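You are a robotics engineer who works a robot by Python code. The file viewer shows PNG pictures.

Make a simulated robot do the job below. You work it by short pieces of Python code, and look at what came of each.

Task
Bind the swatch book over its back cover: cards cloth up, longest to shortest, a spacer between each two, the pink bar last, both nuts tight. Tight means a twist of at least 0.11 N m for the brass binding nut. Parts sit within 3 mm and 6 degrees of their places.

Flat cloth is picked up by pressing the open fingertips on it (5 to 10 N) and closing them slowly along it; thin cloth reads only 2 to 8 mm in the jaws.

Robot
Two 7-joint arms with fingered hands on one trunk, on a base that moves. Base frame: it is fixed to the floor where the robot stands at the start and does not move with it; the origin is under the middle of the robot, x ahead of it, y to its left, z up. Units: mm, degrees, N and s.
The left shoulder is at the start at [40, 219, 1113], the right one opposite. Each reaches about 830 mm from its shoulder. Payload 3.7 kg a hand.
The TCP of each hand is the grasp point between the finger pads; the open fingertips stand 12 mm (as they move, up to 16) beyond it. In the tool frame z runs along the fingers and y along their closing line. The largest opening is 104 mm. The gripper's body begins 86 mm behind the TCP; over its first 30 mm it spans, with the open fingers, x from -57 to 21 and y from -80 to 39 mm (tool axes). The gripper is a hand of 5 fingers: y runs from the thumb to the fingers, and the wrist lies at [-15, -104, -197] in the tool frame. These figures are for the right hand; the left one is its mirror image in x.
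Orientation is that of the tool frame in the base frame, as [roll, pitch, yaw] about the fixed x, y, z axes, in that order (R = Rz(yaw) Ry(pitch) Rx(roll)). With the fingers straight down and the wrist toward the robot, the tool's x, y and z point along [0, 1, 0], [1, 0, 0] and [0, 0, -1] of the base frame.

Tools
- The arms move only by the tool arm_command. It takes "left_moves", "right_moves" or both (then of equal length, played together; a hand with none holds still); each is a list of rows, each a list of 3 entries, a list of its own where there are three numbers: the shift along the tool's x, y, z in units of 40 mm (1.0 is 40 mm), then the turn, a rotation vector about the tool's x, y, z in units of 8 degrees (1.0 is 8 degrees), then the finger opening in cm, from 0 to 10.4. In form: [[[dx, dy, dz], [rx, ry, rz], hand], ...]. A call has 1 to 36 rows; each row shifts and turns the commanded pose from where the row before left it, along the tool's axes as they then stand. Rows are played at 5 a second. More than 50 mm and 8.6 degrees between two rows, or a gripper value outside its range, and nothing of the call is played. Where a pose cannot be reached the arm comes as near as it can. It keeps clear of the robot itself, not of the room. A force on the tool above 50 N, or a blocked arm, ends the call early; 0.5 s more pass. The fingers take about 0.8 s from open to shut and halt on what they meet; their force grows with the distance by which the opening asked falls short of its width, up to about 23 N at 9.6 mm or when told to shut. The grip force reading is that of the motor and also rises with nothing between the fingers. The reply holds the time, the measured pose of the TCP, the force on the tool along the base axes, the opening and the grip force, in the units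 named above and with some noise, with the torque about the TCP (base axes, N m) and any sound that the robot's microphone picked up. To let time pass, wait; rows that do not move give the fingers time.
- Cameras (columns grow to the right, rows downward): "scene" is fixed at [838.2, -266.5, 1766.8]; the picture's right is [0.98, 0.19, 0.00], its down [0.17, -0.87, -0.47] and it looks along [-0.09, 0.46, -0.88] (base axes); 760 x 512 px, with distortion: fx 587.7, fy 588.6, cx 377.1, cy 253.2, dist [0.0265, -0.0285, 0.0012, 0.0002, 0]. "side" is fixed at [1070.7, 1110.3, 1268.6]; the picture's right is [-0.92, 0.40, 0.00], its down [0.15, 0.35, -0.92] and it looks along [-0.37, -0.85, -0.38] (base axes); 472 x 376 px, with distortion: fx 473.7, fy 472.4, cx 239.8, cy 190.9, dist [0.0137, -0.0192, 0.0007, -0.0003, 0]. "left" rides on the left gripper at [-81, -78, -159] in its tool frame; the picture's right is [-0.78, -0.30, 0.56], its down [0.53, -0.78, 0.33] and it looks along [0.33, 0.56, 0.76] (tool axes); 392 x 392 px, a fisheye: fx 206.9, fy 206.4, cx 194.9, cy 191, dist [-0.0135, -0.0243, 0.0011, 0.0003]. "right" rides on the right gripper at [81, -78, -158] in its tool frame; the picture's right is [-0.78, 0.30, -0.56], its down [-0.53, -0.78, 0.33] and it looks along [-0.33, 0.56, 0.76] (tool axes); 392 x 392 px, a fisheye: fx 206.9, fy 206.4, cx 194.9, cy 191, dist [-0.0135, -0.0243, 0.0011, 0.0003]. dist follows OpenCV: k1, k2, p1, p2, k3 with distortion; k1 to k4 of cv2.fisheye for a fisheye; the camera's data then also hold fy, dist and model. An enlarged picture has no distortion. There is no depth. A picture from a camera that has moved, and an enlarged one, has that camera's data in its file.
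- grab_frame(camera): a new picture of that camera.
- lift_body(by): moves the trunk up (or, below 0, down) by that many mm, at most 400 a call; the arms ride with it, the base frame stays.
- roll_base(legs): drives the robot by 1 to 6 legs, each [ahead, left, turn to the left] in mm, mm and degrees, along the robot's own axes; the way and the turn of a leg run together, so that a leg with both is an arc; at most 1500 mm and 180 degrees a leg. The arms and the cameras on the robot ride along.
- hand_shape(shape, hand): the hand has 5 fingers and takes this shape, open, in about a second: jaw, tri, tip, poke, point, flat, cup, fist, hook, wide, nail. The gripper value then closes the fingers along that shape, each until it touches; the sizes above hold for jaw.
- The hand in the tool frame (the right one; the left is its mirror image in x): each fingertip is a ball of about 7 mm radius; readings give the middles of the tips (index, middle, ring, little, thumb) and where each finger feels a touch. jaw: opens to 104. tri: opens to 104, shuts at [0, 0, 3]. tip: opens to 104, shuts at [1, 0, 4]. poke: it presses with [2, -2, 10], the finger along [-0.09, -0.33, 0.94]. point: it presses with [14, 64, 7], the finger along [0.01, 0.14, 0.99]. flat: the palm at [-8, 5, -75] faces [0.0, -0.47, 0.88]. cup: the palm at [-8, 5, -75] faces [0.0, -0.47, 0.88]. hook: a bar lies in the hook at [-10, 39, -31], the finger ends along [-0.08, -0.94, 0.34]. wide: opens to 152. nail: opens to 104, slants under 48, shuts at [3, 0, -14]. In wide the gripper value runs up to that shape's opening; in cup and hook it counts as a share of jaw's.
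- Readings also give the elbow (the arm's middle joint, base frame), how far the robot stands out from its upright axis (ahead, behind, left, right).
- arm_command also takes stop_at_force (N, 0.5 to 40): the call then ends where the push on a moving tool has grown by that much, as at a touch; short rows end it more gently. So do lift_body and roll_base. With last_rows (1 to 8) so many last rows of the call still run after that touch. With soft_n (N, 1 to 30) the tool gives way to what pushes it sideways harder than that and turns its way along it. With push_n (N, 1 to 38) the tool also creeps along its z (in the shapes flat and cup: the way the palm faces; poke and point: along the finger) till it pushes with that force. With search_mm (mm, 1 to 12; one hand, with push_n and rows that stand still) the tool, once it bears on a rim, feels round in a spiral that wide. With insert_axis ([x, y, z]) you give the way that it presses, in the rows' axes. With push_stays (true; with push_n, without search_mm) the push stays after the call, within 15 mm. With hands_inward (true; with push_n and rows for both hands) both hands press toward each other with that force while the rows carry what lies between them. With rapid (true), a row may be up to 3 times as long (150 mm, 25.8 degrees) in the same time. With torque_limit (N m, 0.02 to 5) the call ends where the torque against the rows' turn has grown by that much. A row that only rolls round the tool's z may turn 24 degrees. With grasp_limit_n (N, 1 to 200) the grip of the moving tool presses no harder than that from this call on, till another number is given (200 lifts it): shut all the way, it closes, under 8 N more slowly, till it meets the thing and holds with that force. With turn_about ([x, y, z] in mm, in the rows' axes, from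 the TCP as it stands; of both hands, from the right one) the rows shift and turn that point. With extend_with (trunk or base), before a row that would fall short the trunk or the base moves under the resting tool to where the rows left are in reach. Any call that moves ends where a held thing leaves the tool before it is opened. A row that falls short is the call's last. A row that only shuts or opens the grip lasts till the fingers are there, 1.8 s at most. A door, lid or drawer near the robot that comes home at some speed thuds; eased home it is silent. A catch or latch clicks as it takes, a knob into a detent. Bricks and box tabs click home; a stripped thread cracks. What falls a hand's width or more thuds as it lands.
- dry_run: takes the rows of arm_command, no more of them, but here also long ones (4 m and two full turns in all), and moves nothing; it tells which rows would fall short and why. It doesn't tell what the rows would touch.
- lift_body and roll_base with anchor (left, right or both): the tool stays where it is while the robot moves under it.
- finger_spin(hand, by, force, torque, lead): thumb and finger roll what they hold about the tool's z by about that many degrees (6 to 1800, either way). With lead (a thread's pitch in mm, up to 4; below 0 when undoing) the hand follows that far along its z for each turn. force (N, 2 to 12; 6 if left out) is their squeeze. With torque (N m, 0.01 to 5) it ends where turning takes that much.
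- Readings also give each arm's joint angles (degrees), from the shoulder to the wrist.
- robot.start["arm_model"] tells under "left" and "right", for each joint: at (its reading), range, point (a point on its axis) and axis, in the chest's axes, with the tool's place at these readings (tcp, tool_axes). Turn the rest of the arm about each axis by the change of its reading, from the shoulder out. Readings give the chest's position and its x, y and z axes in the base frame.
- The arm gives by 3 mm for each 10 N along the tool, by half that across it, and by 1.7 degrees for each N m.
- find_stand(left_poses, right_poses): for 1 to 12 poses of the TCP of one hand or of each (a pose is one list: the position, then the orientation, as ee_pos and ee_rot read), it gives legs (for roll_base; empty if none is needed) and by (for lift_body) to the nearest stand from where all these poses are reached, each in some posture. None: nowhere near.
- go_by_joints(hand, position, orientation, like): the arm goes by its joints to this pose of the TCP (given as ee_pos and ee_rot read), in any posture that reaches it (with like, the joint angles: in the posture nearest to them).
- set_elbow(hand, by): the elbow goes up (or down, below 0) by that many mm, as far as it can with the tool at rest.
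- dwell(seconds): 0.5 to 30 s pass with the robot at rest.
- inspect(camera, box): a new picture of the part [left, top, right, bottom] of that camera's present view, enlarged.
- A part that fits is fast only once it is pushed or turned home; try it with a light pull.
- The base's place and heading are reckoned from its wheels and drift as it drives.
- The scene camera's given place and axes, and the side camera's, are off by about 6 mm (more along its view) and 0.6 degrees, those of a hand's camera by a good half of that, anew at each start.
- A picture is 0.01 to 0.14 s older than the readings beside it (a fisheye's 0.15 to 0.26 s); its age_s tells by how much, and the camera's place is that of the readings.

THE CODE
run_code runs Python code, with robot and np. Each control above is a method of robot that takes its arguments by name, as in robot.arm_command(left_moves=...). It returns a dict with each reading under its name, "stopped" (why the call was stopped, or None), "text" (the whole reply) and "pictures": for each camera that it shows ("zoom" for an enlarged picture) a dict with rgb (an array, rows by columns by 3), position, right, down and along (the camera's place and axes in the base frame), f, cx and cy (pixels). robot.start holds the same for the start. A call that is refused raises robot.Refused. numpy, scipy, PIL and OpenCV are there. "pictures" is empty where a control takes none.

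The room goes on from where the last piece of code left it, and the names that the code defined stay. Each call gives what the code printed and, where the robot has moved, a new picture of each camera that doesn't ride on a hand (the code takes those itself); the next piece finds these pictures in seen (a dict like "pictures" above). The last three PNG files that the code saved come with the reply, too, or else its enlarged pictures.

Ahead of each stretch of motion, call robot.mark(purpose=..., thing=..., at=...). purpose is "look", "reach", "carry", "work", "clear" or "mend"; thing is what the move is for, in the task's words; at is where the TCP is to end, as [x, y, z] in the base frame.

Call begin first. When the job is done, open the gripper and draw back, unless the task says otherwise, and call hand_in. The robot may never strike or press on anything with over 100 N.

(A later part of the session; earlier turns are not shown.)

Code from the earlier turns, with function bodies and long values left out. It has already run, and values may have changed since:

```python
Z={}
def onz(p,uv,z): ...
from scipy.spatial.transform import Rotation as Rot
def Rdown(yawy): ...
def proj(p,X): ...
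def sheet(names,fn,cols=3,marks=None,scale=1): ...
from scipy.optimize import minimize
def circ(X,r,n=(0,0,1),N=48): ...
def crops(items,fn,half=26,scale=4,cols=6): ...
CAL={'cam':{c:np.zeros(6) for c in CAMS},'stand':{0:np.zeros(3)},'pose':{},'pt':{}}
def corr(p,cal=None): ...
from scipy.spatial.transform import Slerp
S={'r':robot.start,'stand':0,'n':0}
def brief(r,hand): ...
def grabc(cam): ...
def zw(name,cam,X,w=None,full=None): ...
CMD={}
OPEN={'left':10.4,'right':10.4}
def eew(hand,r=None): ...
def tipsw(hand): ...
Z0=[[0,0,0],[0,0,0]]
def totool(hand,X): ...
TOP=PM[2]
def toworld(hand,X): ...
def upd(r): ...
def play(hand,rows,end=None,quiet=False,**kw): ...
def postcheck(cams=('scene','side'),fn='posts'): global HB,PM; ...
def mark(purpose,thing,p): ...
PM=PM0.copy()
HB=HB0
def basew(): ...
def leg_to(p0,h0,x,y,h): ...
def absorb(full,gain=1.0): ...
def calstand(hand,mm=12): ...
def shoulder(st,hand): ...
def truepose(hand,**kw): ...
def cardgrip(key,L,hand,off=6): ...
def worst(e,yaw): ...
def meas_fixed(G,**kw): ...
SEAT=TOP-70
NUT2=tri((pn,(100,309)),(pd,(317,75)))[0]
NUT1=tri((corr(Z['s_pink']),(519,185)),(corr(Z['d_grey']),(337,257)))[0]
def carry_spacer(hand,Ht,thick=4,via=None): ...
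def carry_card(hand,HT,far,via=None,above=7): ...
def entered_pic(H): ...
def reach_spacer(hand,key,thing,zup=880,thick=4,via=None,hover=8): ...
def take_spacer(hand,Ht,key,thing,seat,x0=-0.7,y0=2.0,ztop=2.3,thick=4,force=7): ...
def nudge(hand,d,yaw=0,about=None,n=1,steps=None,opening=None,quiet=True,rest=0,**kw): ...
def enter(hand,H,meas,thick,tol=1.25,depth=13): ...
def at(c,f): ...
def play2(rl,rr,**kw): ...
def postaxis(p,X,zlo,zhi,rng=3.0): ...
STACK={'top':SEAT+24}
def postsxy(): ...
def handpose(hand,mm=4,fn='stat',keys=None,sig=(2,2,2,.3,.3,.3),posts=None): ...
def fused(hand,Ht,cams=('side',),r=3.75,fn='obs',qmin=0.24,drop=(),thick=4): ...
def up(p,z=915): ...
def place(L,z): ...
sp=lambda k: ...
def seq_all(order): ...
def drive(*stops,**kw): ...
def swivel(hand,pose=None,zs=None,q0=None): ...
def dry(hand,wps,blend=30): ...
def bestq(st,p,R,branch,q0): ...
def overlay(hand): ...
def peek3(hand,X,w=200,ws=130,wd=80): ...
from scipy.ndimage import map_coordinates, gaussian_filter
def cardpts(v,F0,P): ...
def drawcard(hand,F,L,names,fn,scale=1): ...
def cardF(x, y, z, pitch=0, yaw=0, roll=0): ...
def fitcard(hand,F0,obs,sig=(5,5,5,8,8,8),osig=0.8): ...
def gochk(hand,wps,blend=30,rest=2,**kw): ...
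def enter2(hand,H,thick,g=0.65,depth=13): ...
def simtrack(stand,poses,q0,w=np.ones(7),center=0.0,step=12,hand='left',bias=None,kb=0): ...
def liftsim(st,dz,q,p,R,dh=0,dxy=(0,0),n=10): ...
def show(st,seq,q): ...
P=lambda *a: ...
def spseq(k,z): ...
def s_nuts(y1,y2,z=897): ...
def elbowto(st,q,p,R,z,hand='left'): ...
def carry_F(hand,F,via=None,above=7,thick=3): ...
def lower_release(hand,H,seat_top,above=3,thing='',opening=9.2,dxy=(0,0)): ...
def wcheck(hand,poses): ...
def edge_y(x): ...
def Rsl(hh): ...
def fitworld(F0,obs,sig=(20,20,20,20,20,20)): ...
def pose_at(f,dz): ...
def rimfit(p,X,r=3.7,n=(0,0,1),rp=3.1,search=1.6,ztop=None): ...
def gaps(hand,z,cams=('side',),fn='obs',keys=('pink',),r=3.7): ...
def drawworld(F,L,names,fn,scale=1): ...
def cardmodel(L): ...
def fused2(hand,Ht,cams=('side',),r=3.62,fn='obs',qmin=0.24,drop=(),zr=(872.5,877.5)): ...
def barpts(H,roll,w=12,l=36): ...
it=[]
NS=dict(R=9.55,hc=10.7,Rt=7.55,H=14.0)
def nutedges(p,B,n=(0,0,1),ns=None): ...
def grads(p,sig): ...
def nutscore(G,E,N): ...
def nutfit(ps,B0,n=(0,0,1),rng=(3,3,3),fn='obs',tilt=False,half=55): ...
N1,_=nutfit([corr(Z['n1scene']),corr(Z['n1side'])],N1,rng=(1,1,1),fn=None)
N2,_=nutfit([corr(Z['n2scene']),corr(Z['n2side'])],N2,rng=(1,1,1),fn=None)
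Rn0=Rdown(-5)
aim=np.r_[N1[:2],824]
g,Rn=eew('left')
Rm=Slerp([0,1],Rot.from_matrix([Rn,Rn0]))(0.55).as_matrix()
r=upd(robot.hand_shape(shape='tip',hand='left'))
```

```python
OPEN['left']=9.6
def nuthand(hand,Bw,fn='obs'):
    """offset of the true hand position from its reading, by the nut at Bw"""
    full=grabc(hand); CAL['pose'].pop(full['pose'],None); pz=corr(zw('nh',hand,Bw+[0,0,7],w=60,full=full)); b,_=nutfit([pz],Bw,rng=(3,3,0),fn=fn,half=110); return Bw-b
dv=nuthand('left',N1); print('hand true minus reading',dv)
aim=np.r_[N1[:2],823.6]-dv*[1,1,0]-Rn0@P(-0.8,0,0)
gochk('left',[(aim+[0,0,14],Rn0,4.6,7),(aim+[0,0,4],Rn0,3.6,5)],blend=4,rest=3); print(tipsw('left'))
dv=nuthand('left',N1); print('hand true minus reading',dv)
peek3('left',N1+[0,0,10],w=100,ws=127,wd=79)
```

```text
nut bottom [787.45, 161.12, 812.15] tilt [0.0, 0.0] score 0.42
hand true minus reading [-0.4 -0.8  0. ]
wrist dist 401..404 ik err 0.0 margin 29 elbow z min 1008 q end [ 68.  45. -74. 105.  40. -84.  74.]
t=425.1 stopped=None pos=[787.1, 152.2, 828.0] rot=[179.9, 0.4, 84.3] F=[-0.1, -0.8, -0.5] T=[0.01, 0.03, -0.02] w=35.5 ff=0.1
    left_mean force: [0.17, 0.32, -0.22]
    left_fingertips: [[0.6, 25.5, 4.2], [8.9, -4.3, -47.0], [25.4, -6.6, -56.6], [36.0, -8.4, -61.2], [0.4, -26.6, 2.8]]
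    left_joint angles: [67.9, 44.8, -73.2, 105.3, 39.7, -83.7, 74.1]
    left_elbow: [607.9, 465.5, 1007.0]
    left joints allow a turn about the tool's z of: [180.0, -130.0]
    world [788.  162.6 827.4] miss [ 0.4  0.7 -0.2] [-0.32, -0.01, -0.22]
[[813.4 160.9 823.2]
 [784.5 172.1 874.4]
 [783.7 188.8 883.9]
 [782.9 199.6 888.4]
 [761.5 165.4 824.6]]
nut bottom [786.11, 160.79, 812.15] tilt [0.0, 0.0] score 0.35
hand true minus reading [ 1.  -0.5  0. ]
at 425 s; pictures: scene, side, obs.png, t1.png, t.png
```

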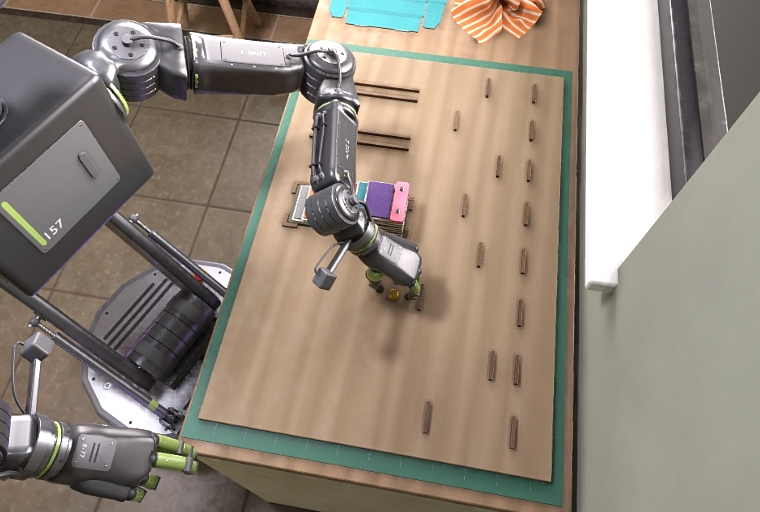

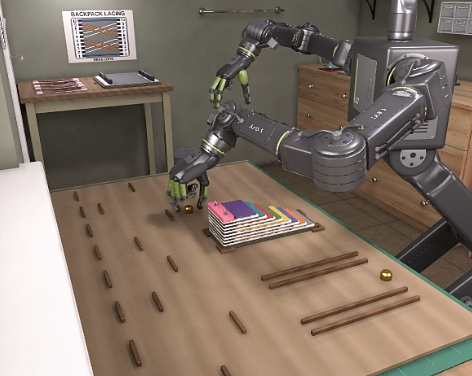

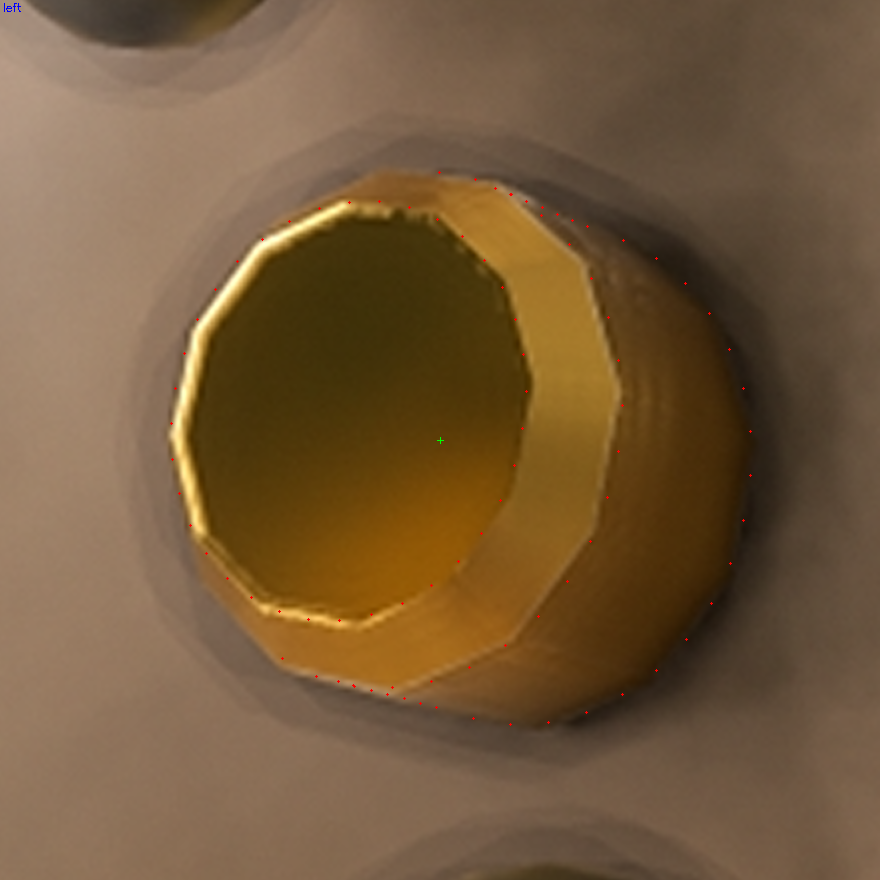

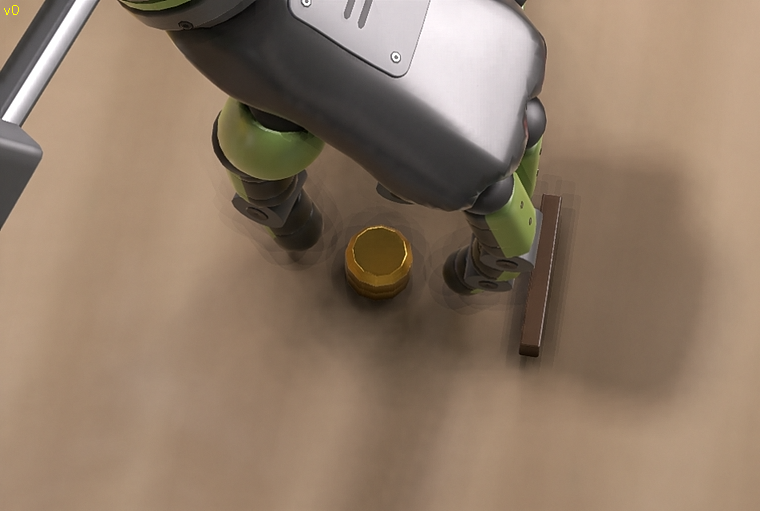

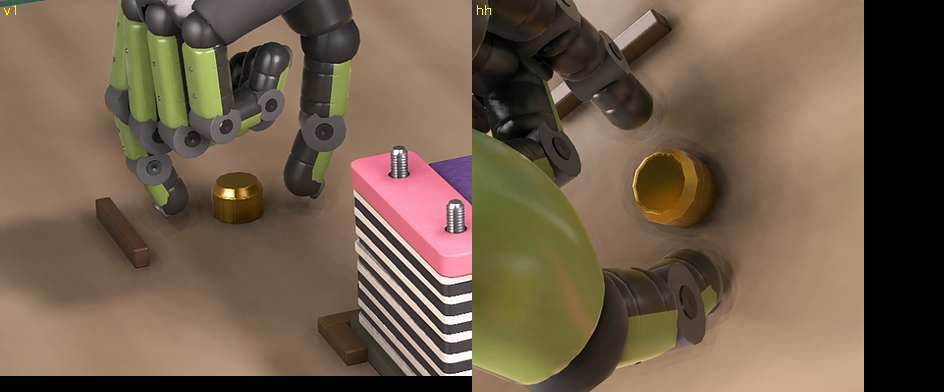

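```python
pa=corr(Z['v0']); print([onz(pa,P(*uv),z).round(1).tolist() for uv,z in[((299,228),824.4),((465,271),823.2)]])
g=eew('left')[0]+dv*[1,1,0]; d=np.r_[N1[:2],823.5]-Rn0@P(-0.2,-0.4,0)-g; print(d)
r=nudge('left',d,steps=[.6,1],opening=3.0,rest=1,quiet=False)
r=play('left',[Z0+[2.2],Z0+[1.2],Z0+[0.6],Z0+[0.6]],grasp_limit_n=6); print(tipsw('left'))
peek3('left',N1+[0,0,10],w=100,ws=127,wd=79)
```

```text
[[762.6, 164.0, 824.4], [813.0, 160.1, 823.2]]
[-1.4 -1.7 -3.9]
t=426.1 stopped=None pos=[784.4, 150.0, 823.3] rot=[179.9, 0.4, 84.3] F=[0.4, -0.4, 0.2] T=[-0.02, 0.0, 0.02] w=28.5 ff=0.2
    left_fingertips: [[-1.5, 20.8, 3.7], [8.9, -4.3, -47.0], [25.4, -6.6, -56.6], [36.0, -8.4, -61.2], [-0.3, -21.5, 2.6]]
    left_joint angles: [67.5, 44.4, -73.4, 105.3, 39.2, -83.7, 74.6]
    left_elbow: [608.8, 461.9, 1001.9]
    left joints allow a turn about the tool's z of: [200.0, -130.0]
    world [786.3 159.8 824.1] miss [ 0.1 -0.6  0.4] [-0.32, -0.0, -0.21]
t=428.0 stopped=None pos=[784.5, 150.1, 823.2] rot=[179.9, 0.4, 84.3] F=[0.5, -0.3, 0.5] T=[-0.03, -0.03, 0.0] w=16.9 ff=4.7
    left_mean force: [0.17, -0.03, 0.06]
    left_fingertips: [[-1.1, 14.1, 3.7], [7.9, -1.9, -55.2], [24.1, -5.8, -62.6], [35.8, -8.1, -68.7], [-0.2, -14.9, 1.8]]
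    left_touch: [[-1.1, 9.8, 3.3], -, -, -, [0.4, -8.5, 0.7]]
    left_joint angles: [67.5, 44.4, -73.4, 105.3, 39.2, -83.7, 74.6]
    left_elbow: [608.8, 461.9, 1001.9]
    left joints allow a turn about the tool's z of: [200.0, -130.0]
    world [786.4 159.9 824. ] miss [ 0.2 -0.4  0.2] [-0.27, -0.0, -0.17]
[[800.3 157.5 820.3]
 [785.2 168.3 879.1]
 [782.8 184.8 886.4]
 [781.6 196.7 892.4]
 [771.5 161.  822.1]]
at 428 s; pictures: scene, side, t1.png, t.png
```

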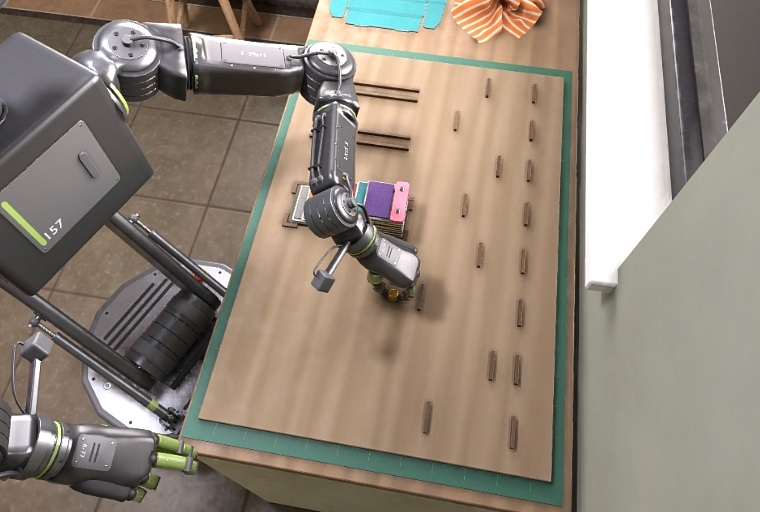

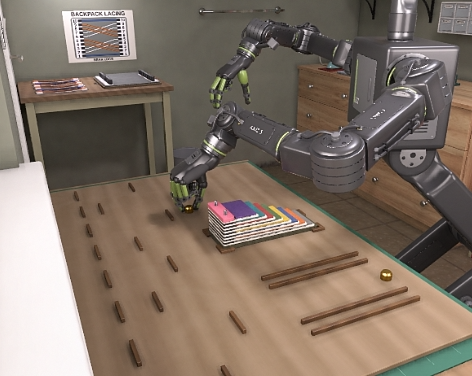

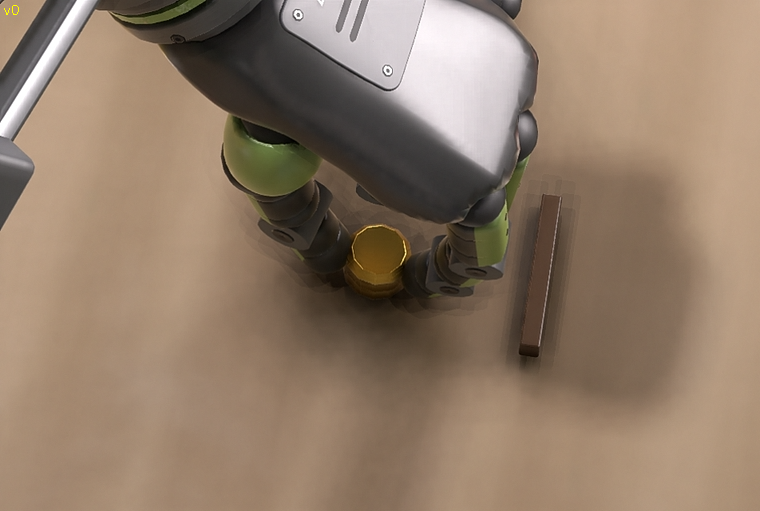

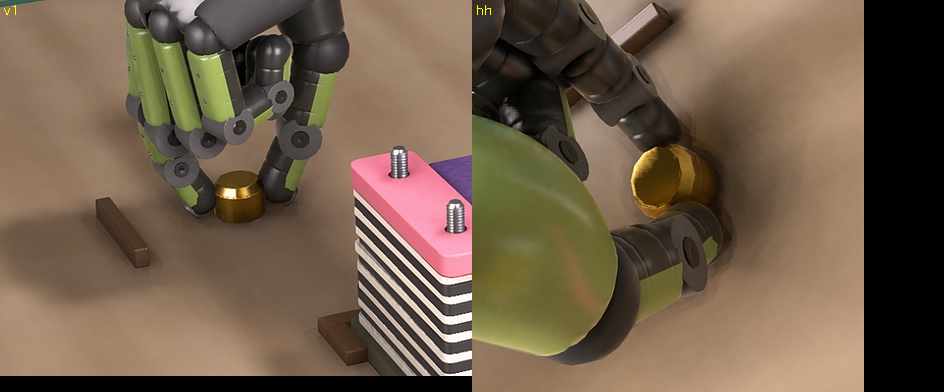

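```python
PR=postsxy()[0]; PL=postsxy()[1]; print(PR,PL)
mark('carry','first nut',np.r_[PR[:2],TOP+5])
nudge('left',[0,2,22],steps=[.06,.2,.45,.75,1],quiet=False,rest=2)
def nutfixed(B0,n=(0,0,1),rng=(2.4,2.4,2.4),cams=('scene','side'),tilt=True,fn='obs'):
    ps=[corr(zw('v%d'%i,c,np.array(B0)+[0,0,4])) for i,c in enumerate(cams)]; return nutfit(ps,B0,n=n,rng=rng,tilt=tilt,fn=fn)
B,nn=nutfixed(eew('left')[0]+[0.7,0.3,-11.8]); print('in tool',totool('left',[B])[0])
zw('hh','left',B+[0,0,7],w=80); sheet(['v1','hh'],'t',scale=1.6)
```

```text
[770.3 293.7 889.6] [769.4 341.7 889.6]
t=429.5 stopped=None pos=[784.5, 153.8, 846.0] rot=[179.9, 0.4, 84.3] F=[0.4, -0.6, -0.6] T=[0.01, 0.03, 0.0] w=16.0 ff=6.3
    left_mean force: [0.16, 0.35, 0.07]
    left_fingertips: [[-1.1, 14.1, 3.7], [8.3, -1.9, -58.1], [25.0, -4.6, -65.6], [37.1, -6.1, -70.0], [-0.2, -14.9, 1.8]]
    left_touch: [[0.8, 9.8, 3.1], -, -, -, [-0.2, -7.8, 1.5]]
    left_joint angles: [69.3, 45.1, -71.8, 106.5, 41.5, -85.9, 73.3]
    left_elbow: [610.4, 467.0, 1013.4]
    left joints allow a turn about the tool's z of: [200.0, -140.0]
    world [785.7 163.8 845.7] miss [-0.5  1.6 -0. ] [-0.23, -0.04, -0.15]
nut bottom [786.31, 164.15, 834.69] tilt [2.4, -0.0] score 1.09
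in tool [ 0.5  0.6 11. ]
at 430 s; pictures: scene, side, obs.png, t.png
```

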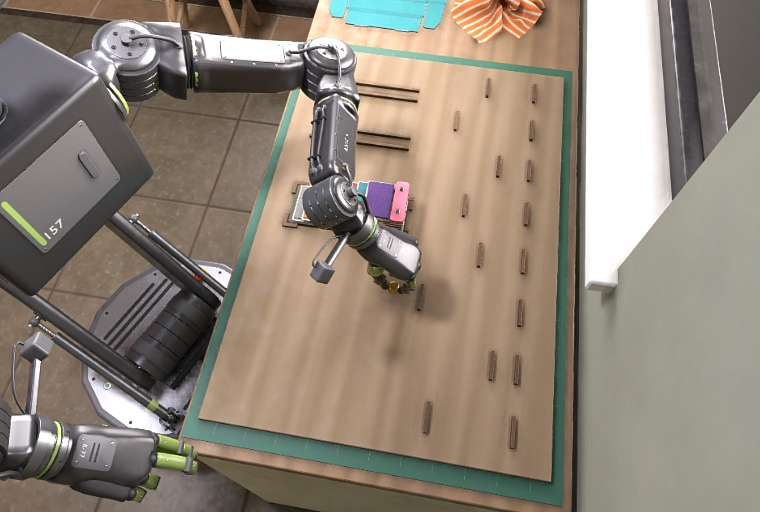

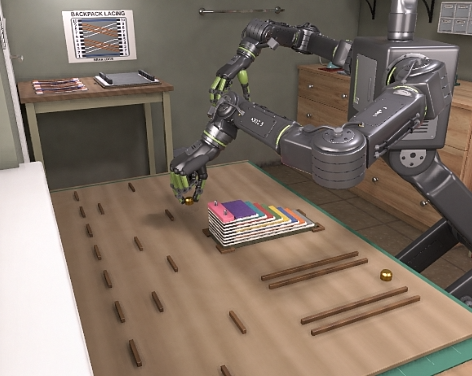

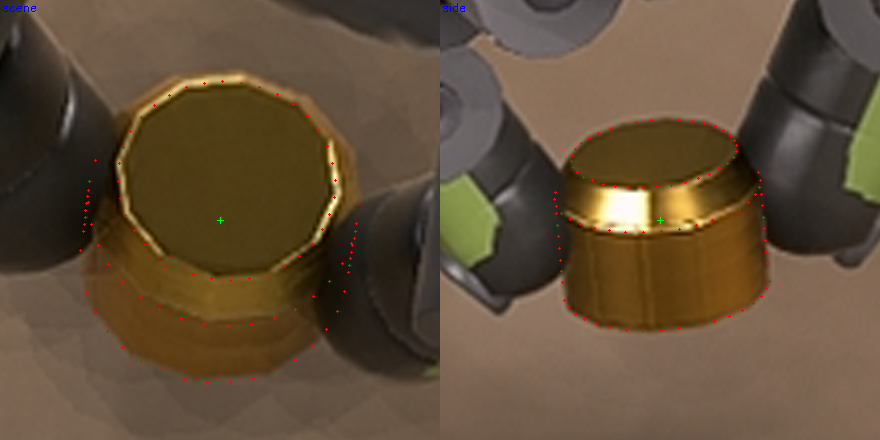

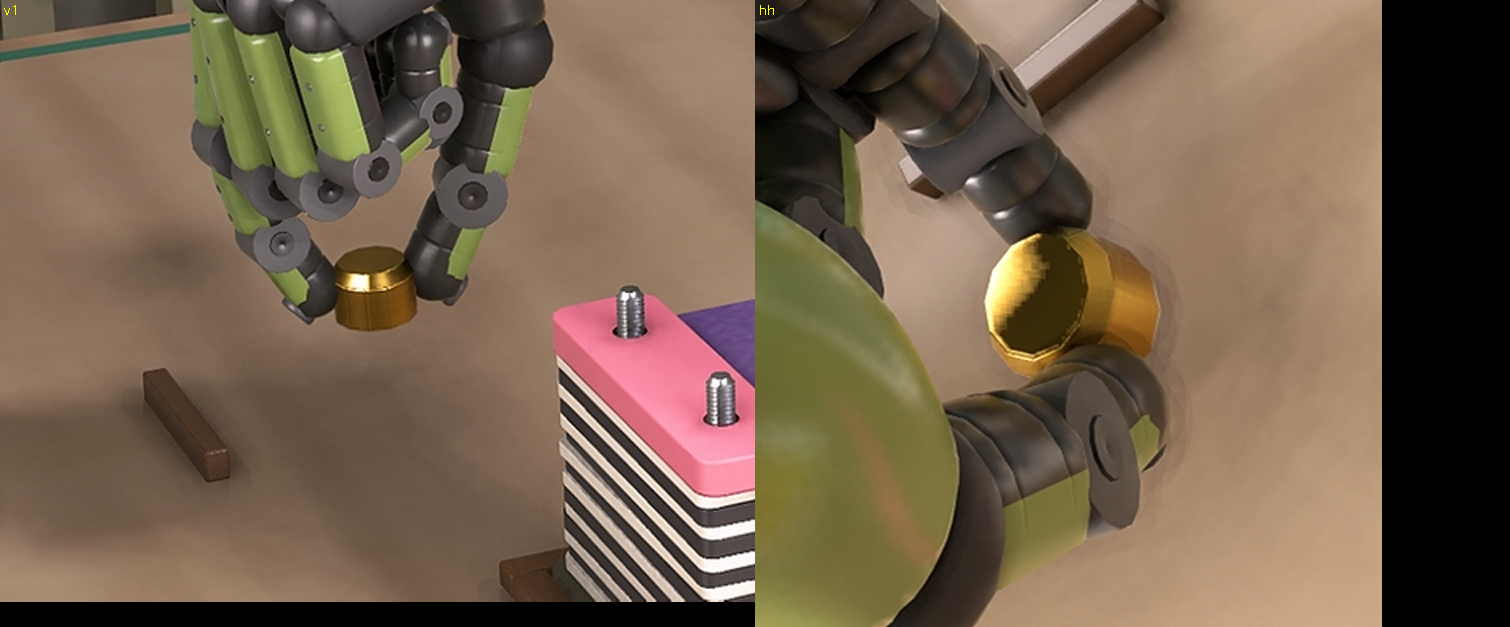

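```python
def carry_nut(Bt,post,R,via,above=4):
    pT=np.r_[post[:2],TOP+above]-R@Bt; g=eew('left')[0]; d=pT-g; d[2]=0; d/=np.linalg.norm(d)
    gochk('left',via+[(pT-d*14+[0,0,10],R,None,22),(pT,R,None,5)],blend=22,rest=3)
    B,nn=nutfixed(toworld('left',[Bt])[0]); print('nut minus post',(B-np.r_[post[:2],TOP]).round(2)); return B,nn
Bt=totool('left',[B])[0]; g,Rn=eew('left')
B,nn=carry_nut(Bt,PR,Rn0,[(P(782,200,905),Rn0,None,22)])
sheet(['v0','v1'],'t',cols=2)
```

```text
wrist dist 346..397 ik err 0.0 margin 25 elbow z min 1015 q end [ 70.  69. -65. 119.  54. -82.  64.]
t=433.0 stopped=None pos=[769.4, 283.4, 906.2] rot=[-179.9, -0.2, 84.8] F=[-0.7, 0.9, 0.6] T=[0.01, -0.02, 0.0] w=16.0 ff=6.2
    left_mean force: [-0.15, -0.1, -0.15]
    left_fingertips: [[-1.1, 14.1, 3.7], [8.3, -1.9, -58.1], [25.0, -4.6, -65.6], [37.1, -6.1, -70.0], [-0.2, -14.9, 1.8]]
    left_touch: [[0.5, 9.9, 3.6], -, -, -, [0.4, -8.7, 0.7]]
    left_joint angles: [70.6, 68.8, -64.6, 119.0, 54.2, -83.4, 63.9]
    left_elbow: [548.8, 572.5, 1057.4]
    left joints allow a turn about the tool's z of: [210.0, -120.0]
    world [769.7 293.5 905.3] miss [-0.   0.3  0.7] [0.2, 0.15, 0.26]
nut bottom [769.38, 294.18, 893.81] tilt [3.1, -0.1] score 1.09
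nut minus post [-1.   0.5  4.3]
at 433 s; pictures: scene, side, obs.png, t.png
```

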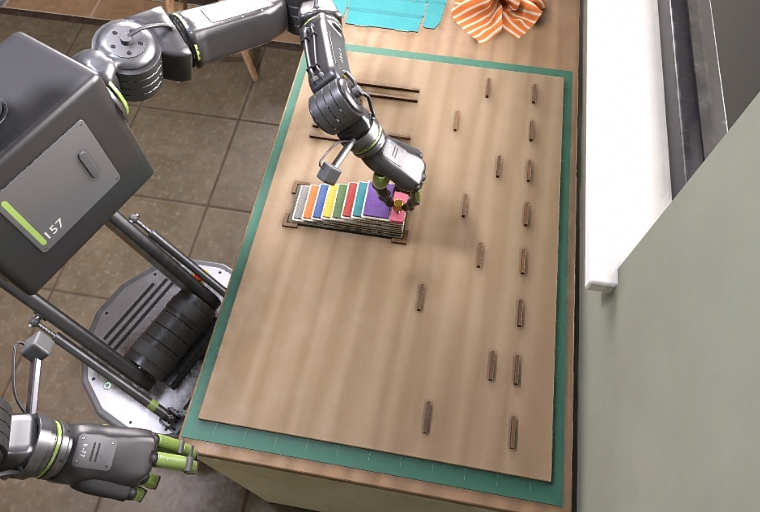

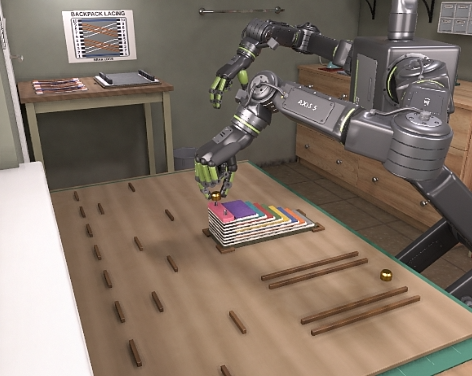

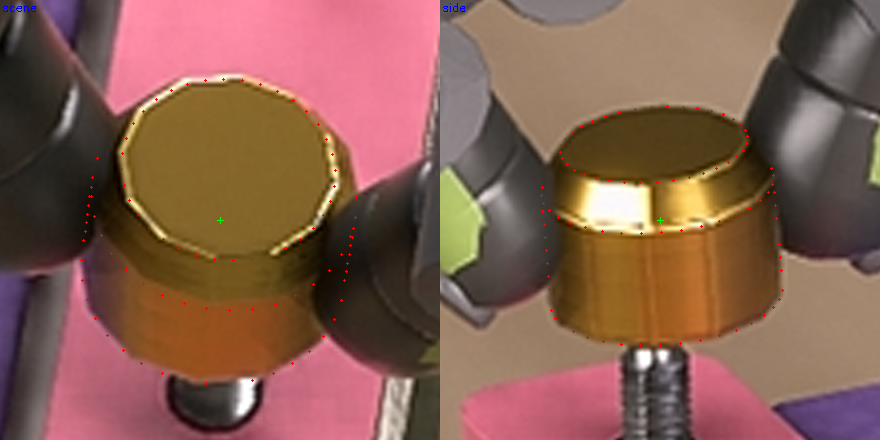

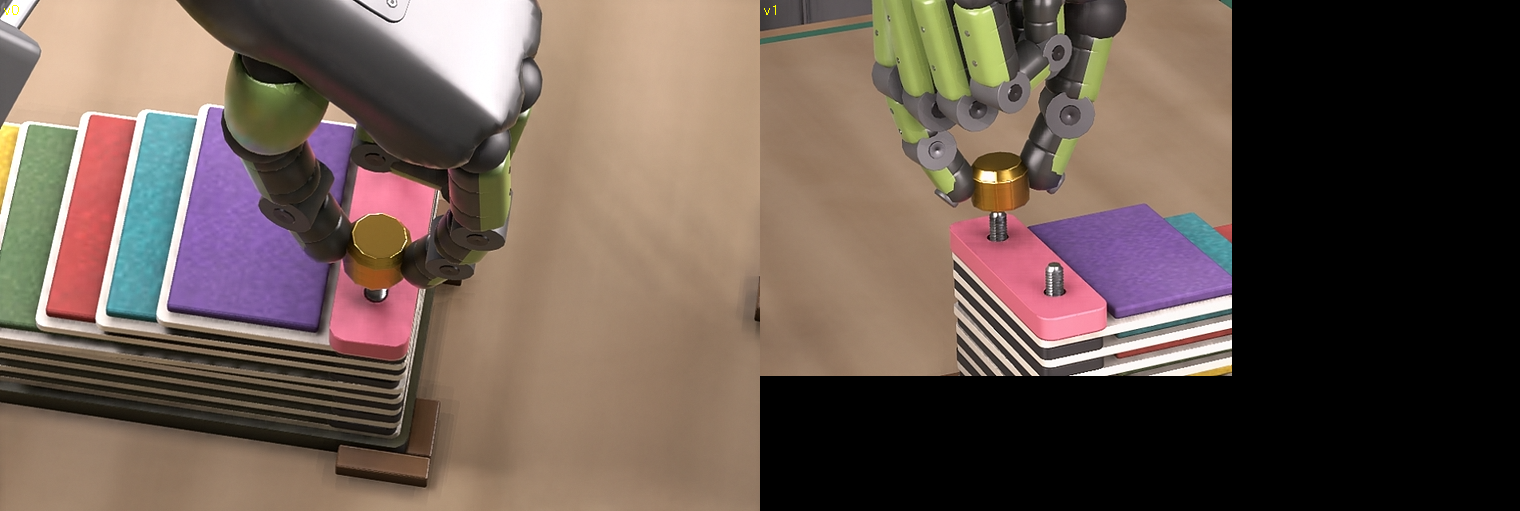

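```python
postcheck(fn=None,cams=('scene','side')) if False else None
d=10.5
r=nudge('left',[0.95,-0.7,-d],steps=np.array([1.2,2.6,4,5.2,6.3,7.4,8.4,9.5,d])/d,stop_at_force=2.5,quiet=False,rest=1)
B,nn=nutfixed(toworld('left',[Bt])[0]); print('nut minus post',(B-np.r_[PR[:2],TOP]).round(2))
sheet(['v0','v1'],'t',cols=2)
```

```text
t=435.5 stopped=stopped in row 10 (left hand): the force on the tool changed by as much as was asked; the commanded pose now lies on the row's line, as far along as the tool got pos=[769.9, 281.8, 896.8] rot=[-179.9, -0.2, 84.8] F=[0.5, 1.2, 1.1] T=[0.01, -0.05, -0.02] w=15.6 ff=6.6
    left_fingertips: [[-1.1, 14.1, 3.7], [7.7, -2.8, -59.7], [26.9, -4.4, -65.5], [37.5, -5.5, -70.2], [-1.7, -15.2, 2.2]]
    left_touch: [[-0.6, 9.5, 4.1], -, -, -, [0.7, -9.1, 0.7]]
    left_joint angles: [69.4, 68.6, -65.1, 119.0, 52.8, -82.3, 64.6]
    left_elbow: [548.4, 569.7, 1053.2]
    left joints allow a turn about the tool's z of: [210.0, -120.0]
    stopped in row 10 (left hand): the force on the tool changed by as much as was asked; the commanded pose now lies on the row's line, as far along as the tool got
    world [770.2 291.4 895.4] miss [-0.5 -1.2  1.2] [0.15, 0.07, 0.25]
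nut bottom [770.16, 292.92, 884.47] tilt [0.2, -0.5] score 1.02
nut minus post [-0.2 -0.8 -5.1]
at 436 s; pictures: scene, side, obs.png, t.png
```

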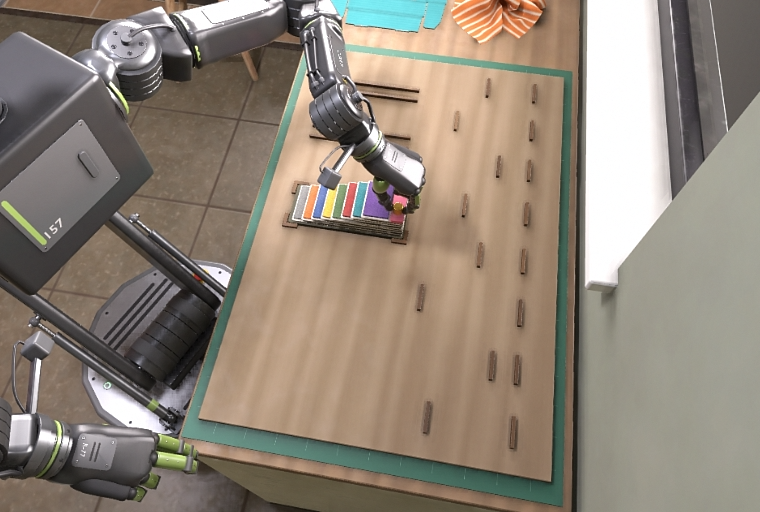

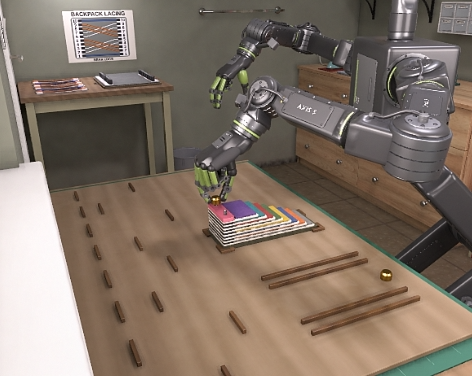

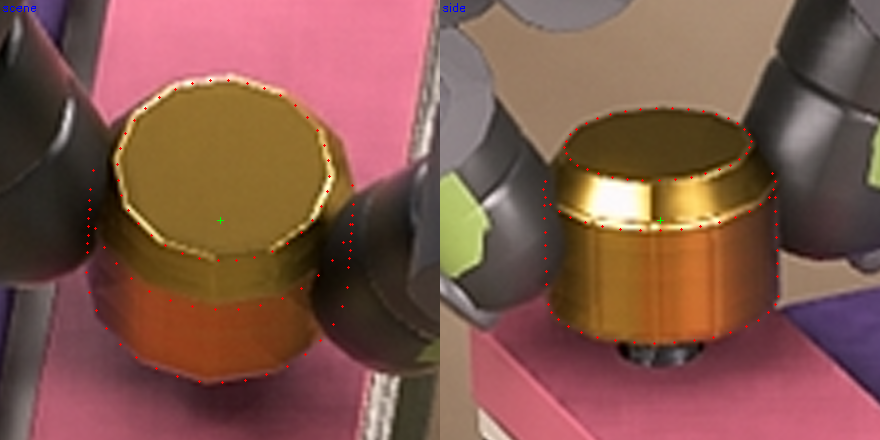

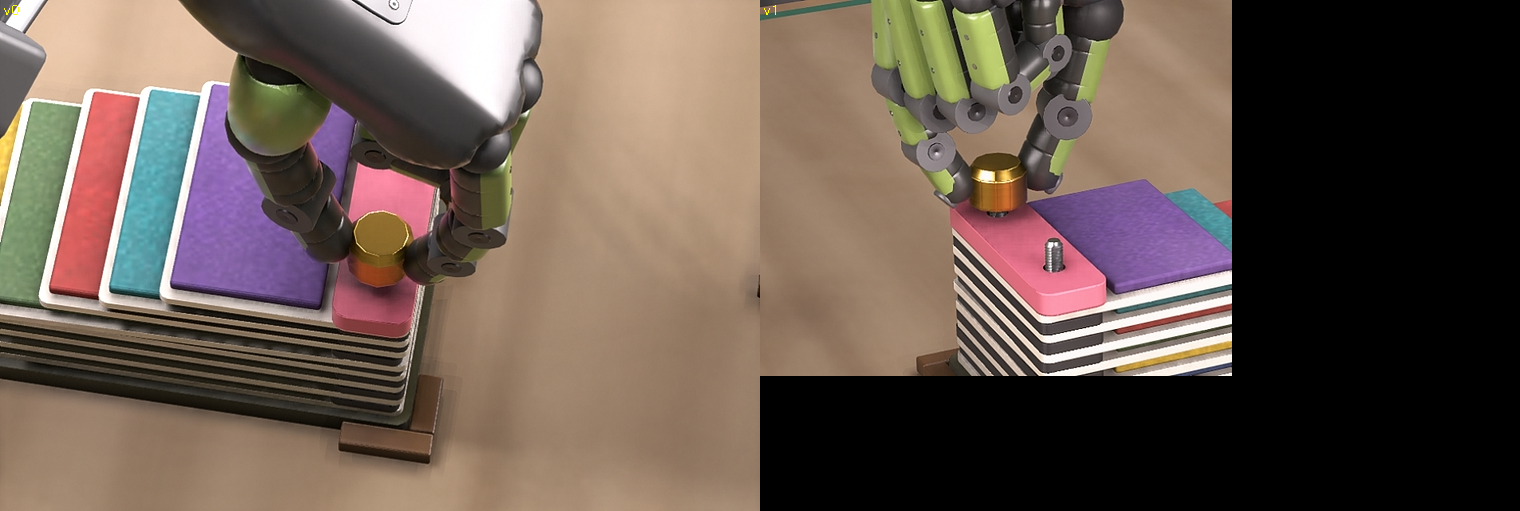

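```python
postcheck(fn='posts'); print(PM,HB)
mark('work','first nut',np.r_[PR[:2],SEAT+60+11])
nudge('left',[0,0.6,-0.5],steps=[1],rest=0,quiet=True)
r=upd(robot.finger_spin(hand='left',by=360,force=6,torque=0.14,lead=1.5)); S['n']+=1; CMD.pop('left',None); print(r['text'])
B,nn=nutfixed(B-[0,0,1.5],rng=(1.5,1.5,3)); print('nut minus post',(B-np.r_[PR[:2],TOP]).round(2),'gap',B[2]-SEAT-60,eew('left')[0])
sheet(['v0','v1'],'t',cols=2)
```

```text
posts moved [[1.0, -1.2], [-1.9, -1.7]]
[768.4 317.  889.6] -2.2917343712817626
clock: 460.4
left_ee_pos: [768.4, 282.8, 893.9]
left_ee_rot: [-179.8, -0.2, 84.8]
left_force: [-0.1, -0.3, 0.1]
left_ft_torque: [-0.02, 0.04, -0.02]
left_grip_width: 24.8
left_finger_force: 0.0
left_shape: tip
left_fingertips: [[-0.4, 19.1, 3.9], [7.7, -3.2, -51.0], [24.5, -5.3, -59.7], [36.8, -7.0, -65.1], [-2.0, -19.2, 2.6]]
left_joint angles: [69.1, 68.7, -65.2, 118.9, 52.7, -82.0, 64.6]
left_elbow: [546.5, 571.8, 1051.5]
right_ee_pos: [523.4, -198.8, 972.6]
right_ee_rot: [180.0, -0.2, 96.7]
right_force: [-0.4, -0.4, -0.3]
right_ft_torque: [-0.02, 0.01, -0.04]
right_grip_width: 92.4
right_finger_force: 0.1
right_shape: tri
right_fingertips: [[9.9, 53.7, 4.0], [-9.0, 53.1, 4.0], [-25.1, -6.0, -54.9], [-36.3, -8.3, -61.5], [-0.3, -53.7, 3.4]]
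right_joint angles: [107.8, 70.0, -93.4, 124.9, 85.1, -64.6, 30.3]
right_elbow: [168.1, -370.7, 1129.2]
trunk travel left (down, up): [-329.0, 143.0]
robot x, y, heading: [209.6, 164.3, -21.9]
stands out: [525.0, 385.0, 580.0, 577.0]
chest position: [207.9, 162.0, 1092.2]
chest axes: [[0.9298, -0.368, -0.0011], [0.368, 0.9298, -0.0001], [0.0011, -0.0003, 1.0]]
fingers rolled: 361.0
strokes: 12
nut bottom [770.13, 295.12, 883.25] tilt [0.2, 0.0] score 1.15
nut minus post [-0.2  1.4 -6.3] gap 3.697818558318204 [769.7 292.5 893.9]
at 460 s; pictures: scene, side, posts.png, obs.png, t.png
```

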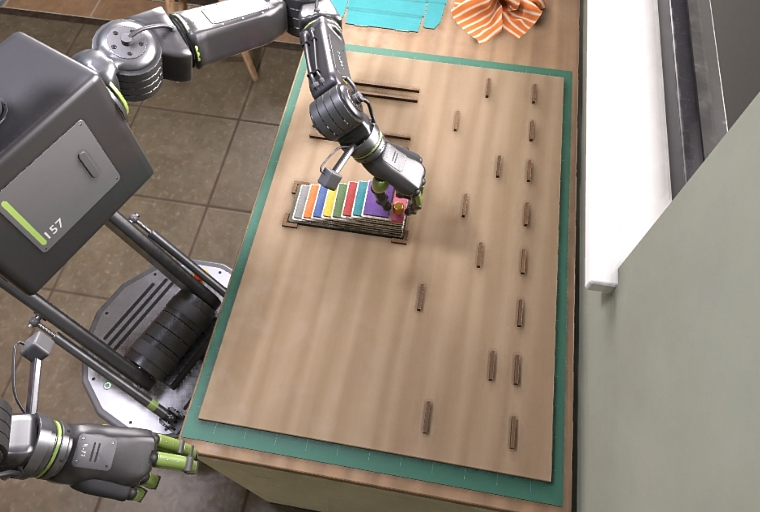

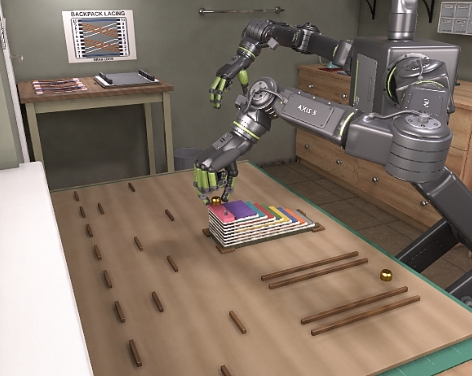

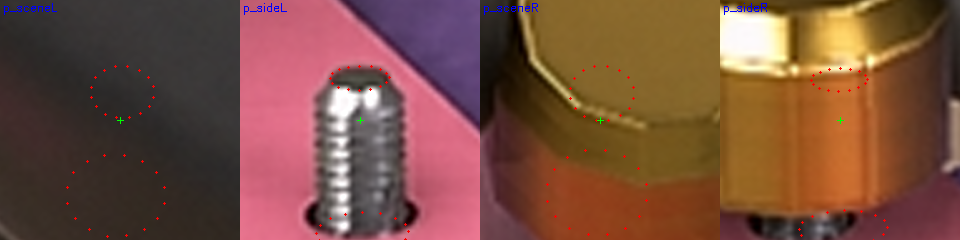

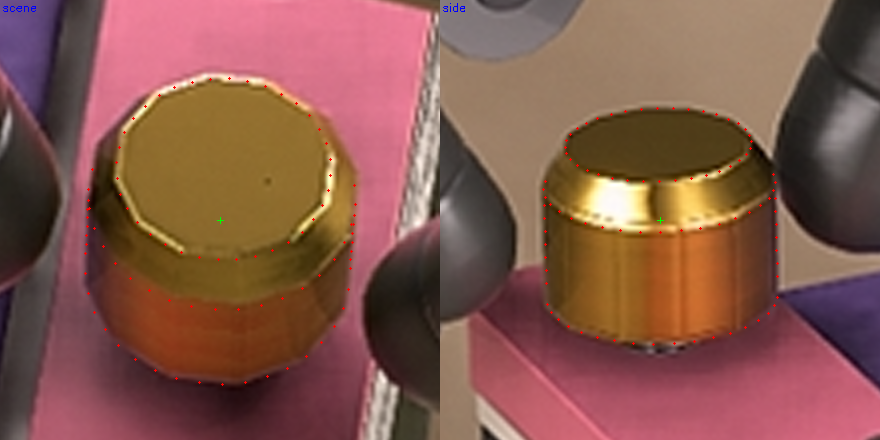

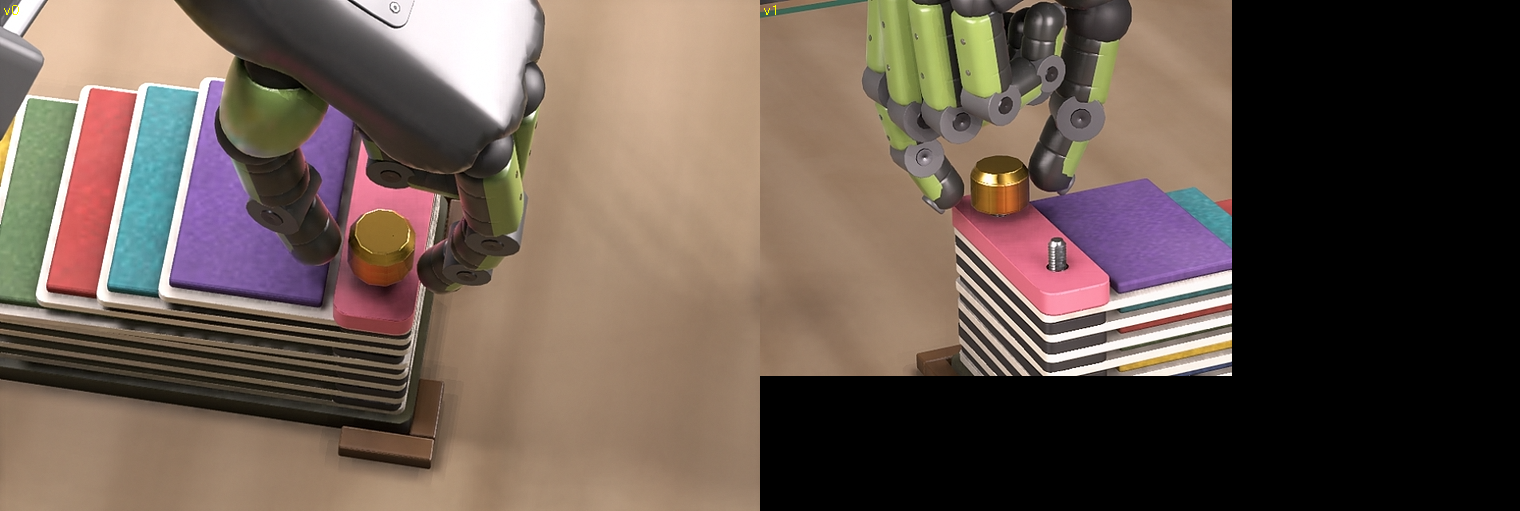

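```python
pa=corr(Z['v0']); g=eew('left')[0]; T=tipsw('left'); print(T[[0,4]],g)
it=[]
for X in T[[0,4]]:
    v=np.array(pa['position'])-X; it.append(('tip',pa,proj(pa,X),proj(pa,circ(X,7,v/np.linalg.norm(v),N=60))))
ps_=corr(Z['v1'])
for X in T[[0,4]]:
    v=np.array(ps_['position'])-X; it.append(('tip',ps_,proj(ps_,X),proj(ps_,circ(X,7,v/np.linalg.norm(v),N=60))))
crops(it,'obs',half=45,scale=4,cols=4)
dv=nuthand('left',B,fn='obs2'); print('true minus reading',dv,'nut in tool',totool('left',[B-dv+[0,0,7]])[0])
```

```text
[[788.7 290.5 890. ]
 [750.4 292.1 891.4]] [769.7 292.5 893.9]
nut bottom [771.41, 295.12, 883.25] tilt [0.0, 0.0] score 0.34
true minus reading [-1.3 -0.   0. ] nut in tool [2.8 1.5 3.7]
at 460 s; pictures: obs.png, obs2.png
```

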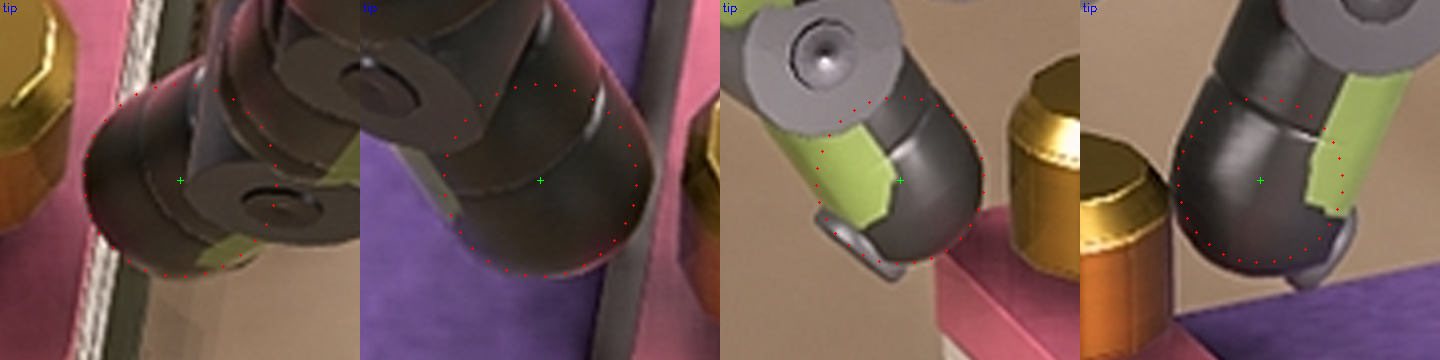

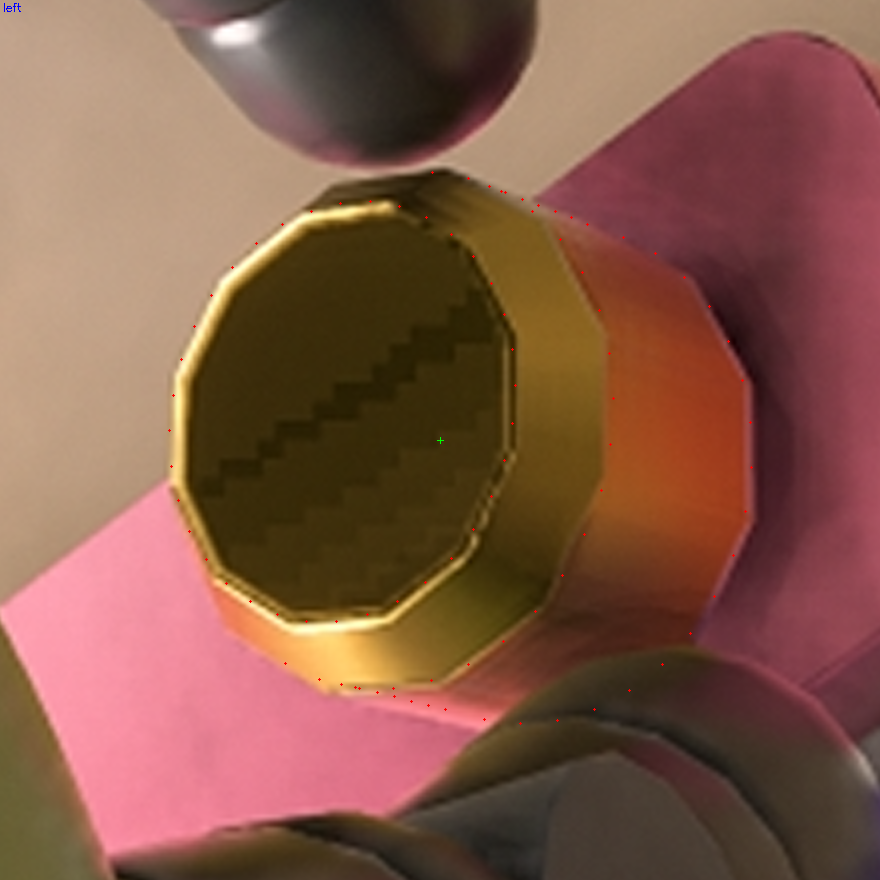

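```python
nudge('left',[0.3,3.1,0],steps=[1],rest=1,quiet=True); print(tipsw('left')[[0,4]].mean(0))
def spin(by,force=6,torque=0.14,lead=1.2):
    kw=dict(hand='left',by=by,force=force,torque=torque)
    if lead: kw['lead']=lead
    r=upd(robot.finger_spin(**kw)); S['n']+=1; CMD.pop('left',None); OPEN['left']=round(r['left_grip_width']/10,2)
    L=r['text'].split('\n'); print([l for l in L if l.startswith(('clock','left_force','left_ft','left_grip','left_touch'))]); print(L[[i for i,l in enumerate(L) if l.startswith('chest axes')][0]+1:],r['stopped']); return r
r=spin(720)
B,nn=nutfixed(B-[0,0,2.4],rng=(2,2,2.4)); print('gap',B[2]-SEAT-60,eew('left')[0],tipsw('left')[[0,4]])
sheet(['v0','v1'],'t',cols=2)
```

```text
[769.8 293.6 889.5]
['clock: 540.0', 'left_force: [0.3, -0.2, 0.1]', 'left_ft_torque: [0.03, 0.02, -0.01]', 'left_grip_width: 36.9']
['fingers rolled: 711.0', 'strokes: 20', 'stopped: it turns too hard, or the strokes slip, at about 0.09 N m'] it turns too hard, or the strokes slip, at about 0.09 N m
nut bottom [769.73, 293.64, 880.55] tilt [1.0, -0.8] score 1.07
gap 0.9924831963244287 [770.  301.3 893.4] [[795.7 308.2 889.7]
 [743.6 293.7 889.4]]
at 540 s; pictures: scene, side, obs.png, t.png
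```

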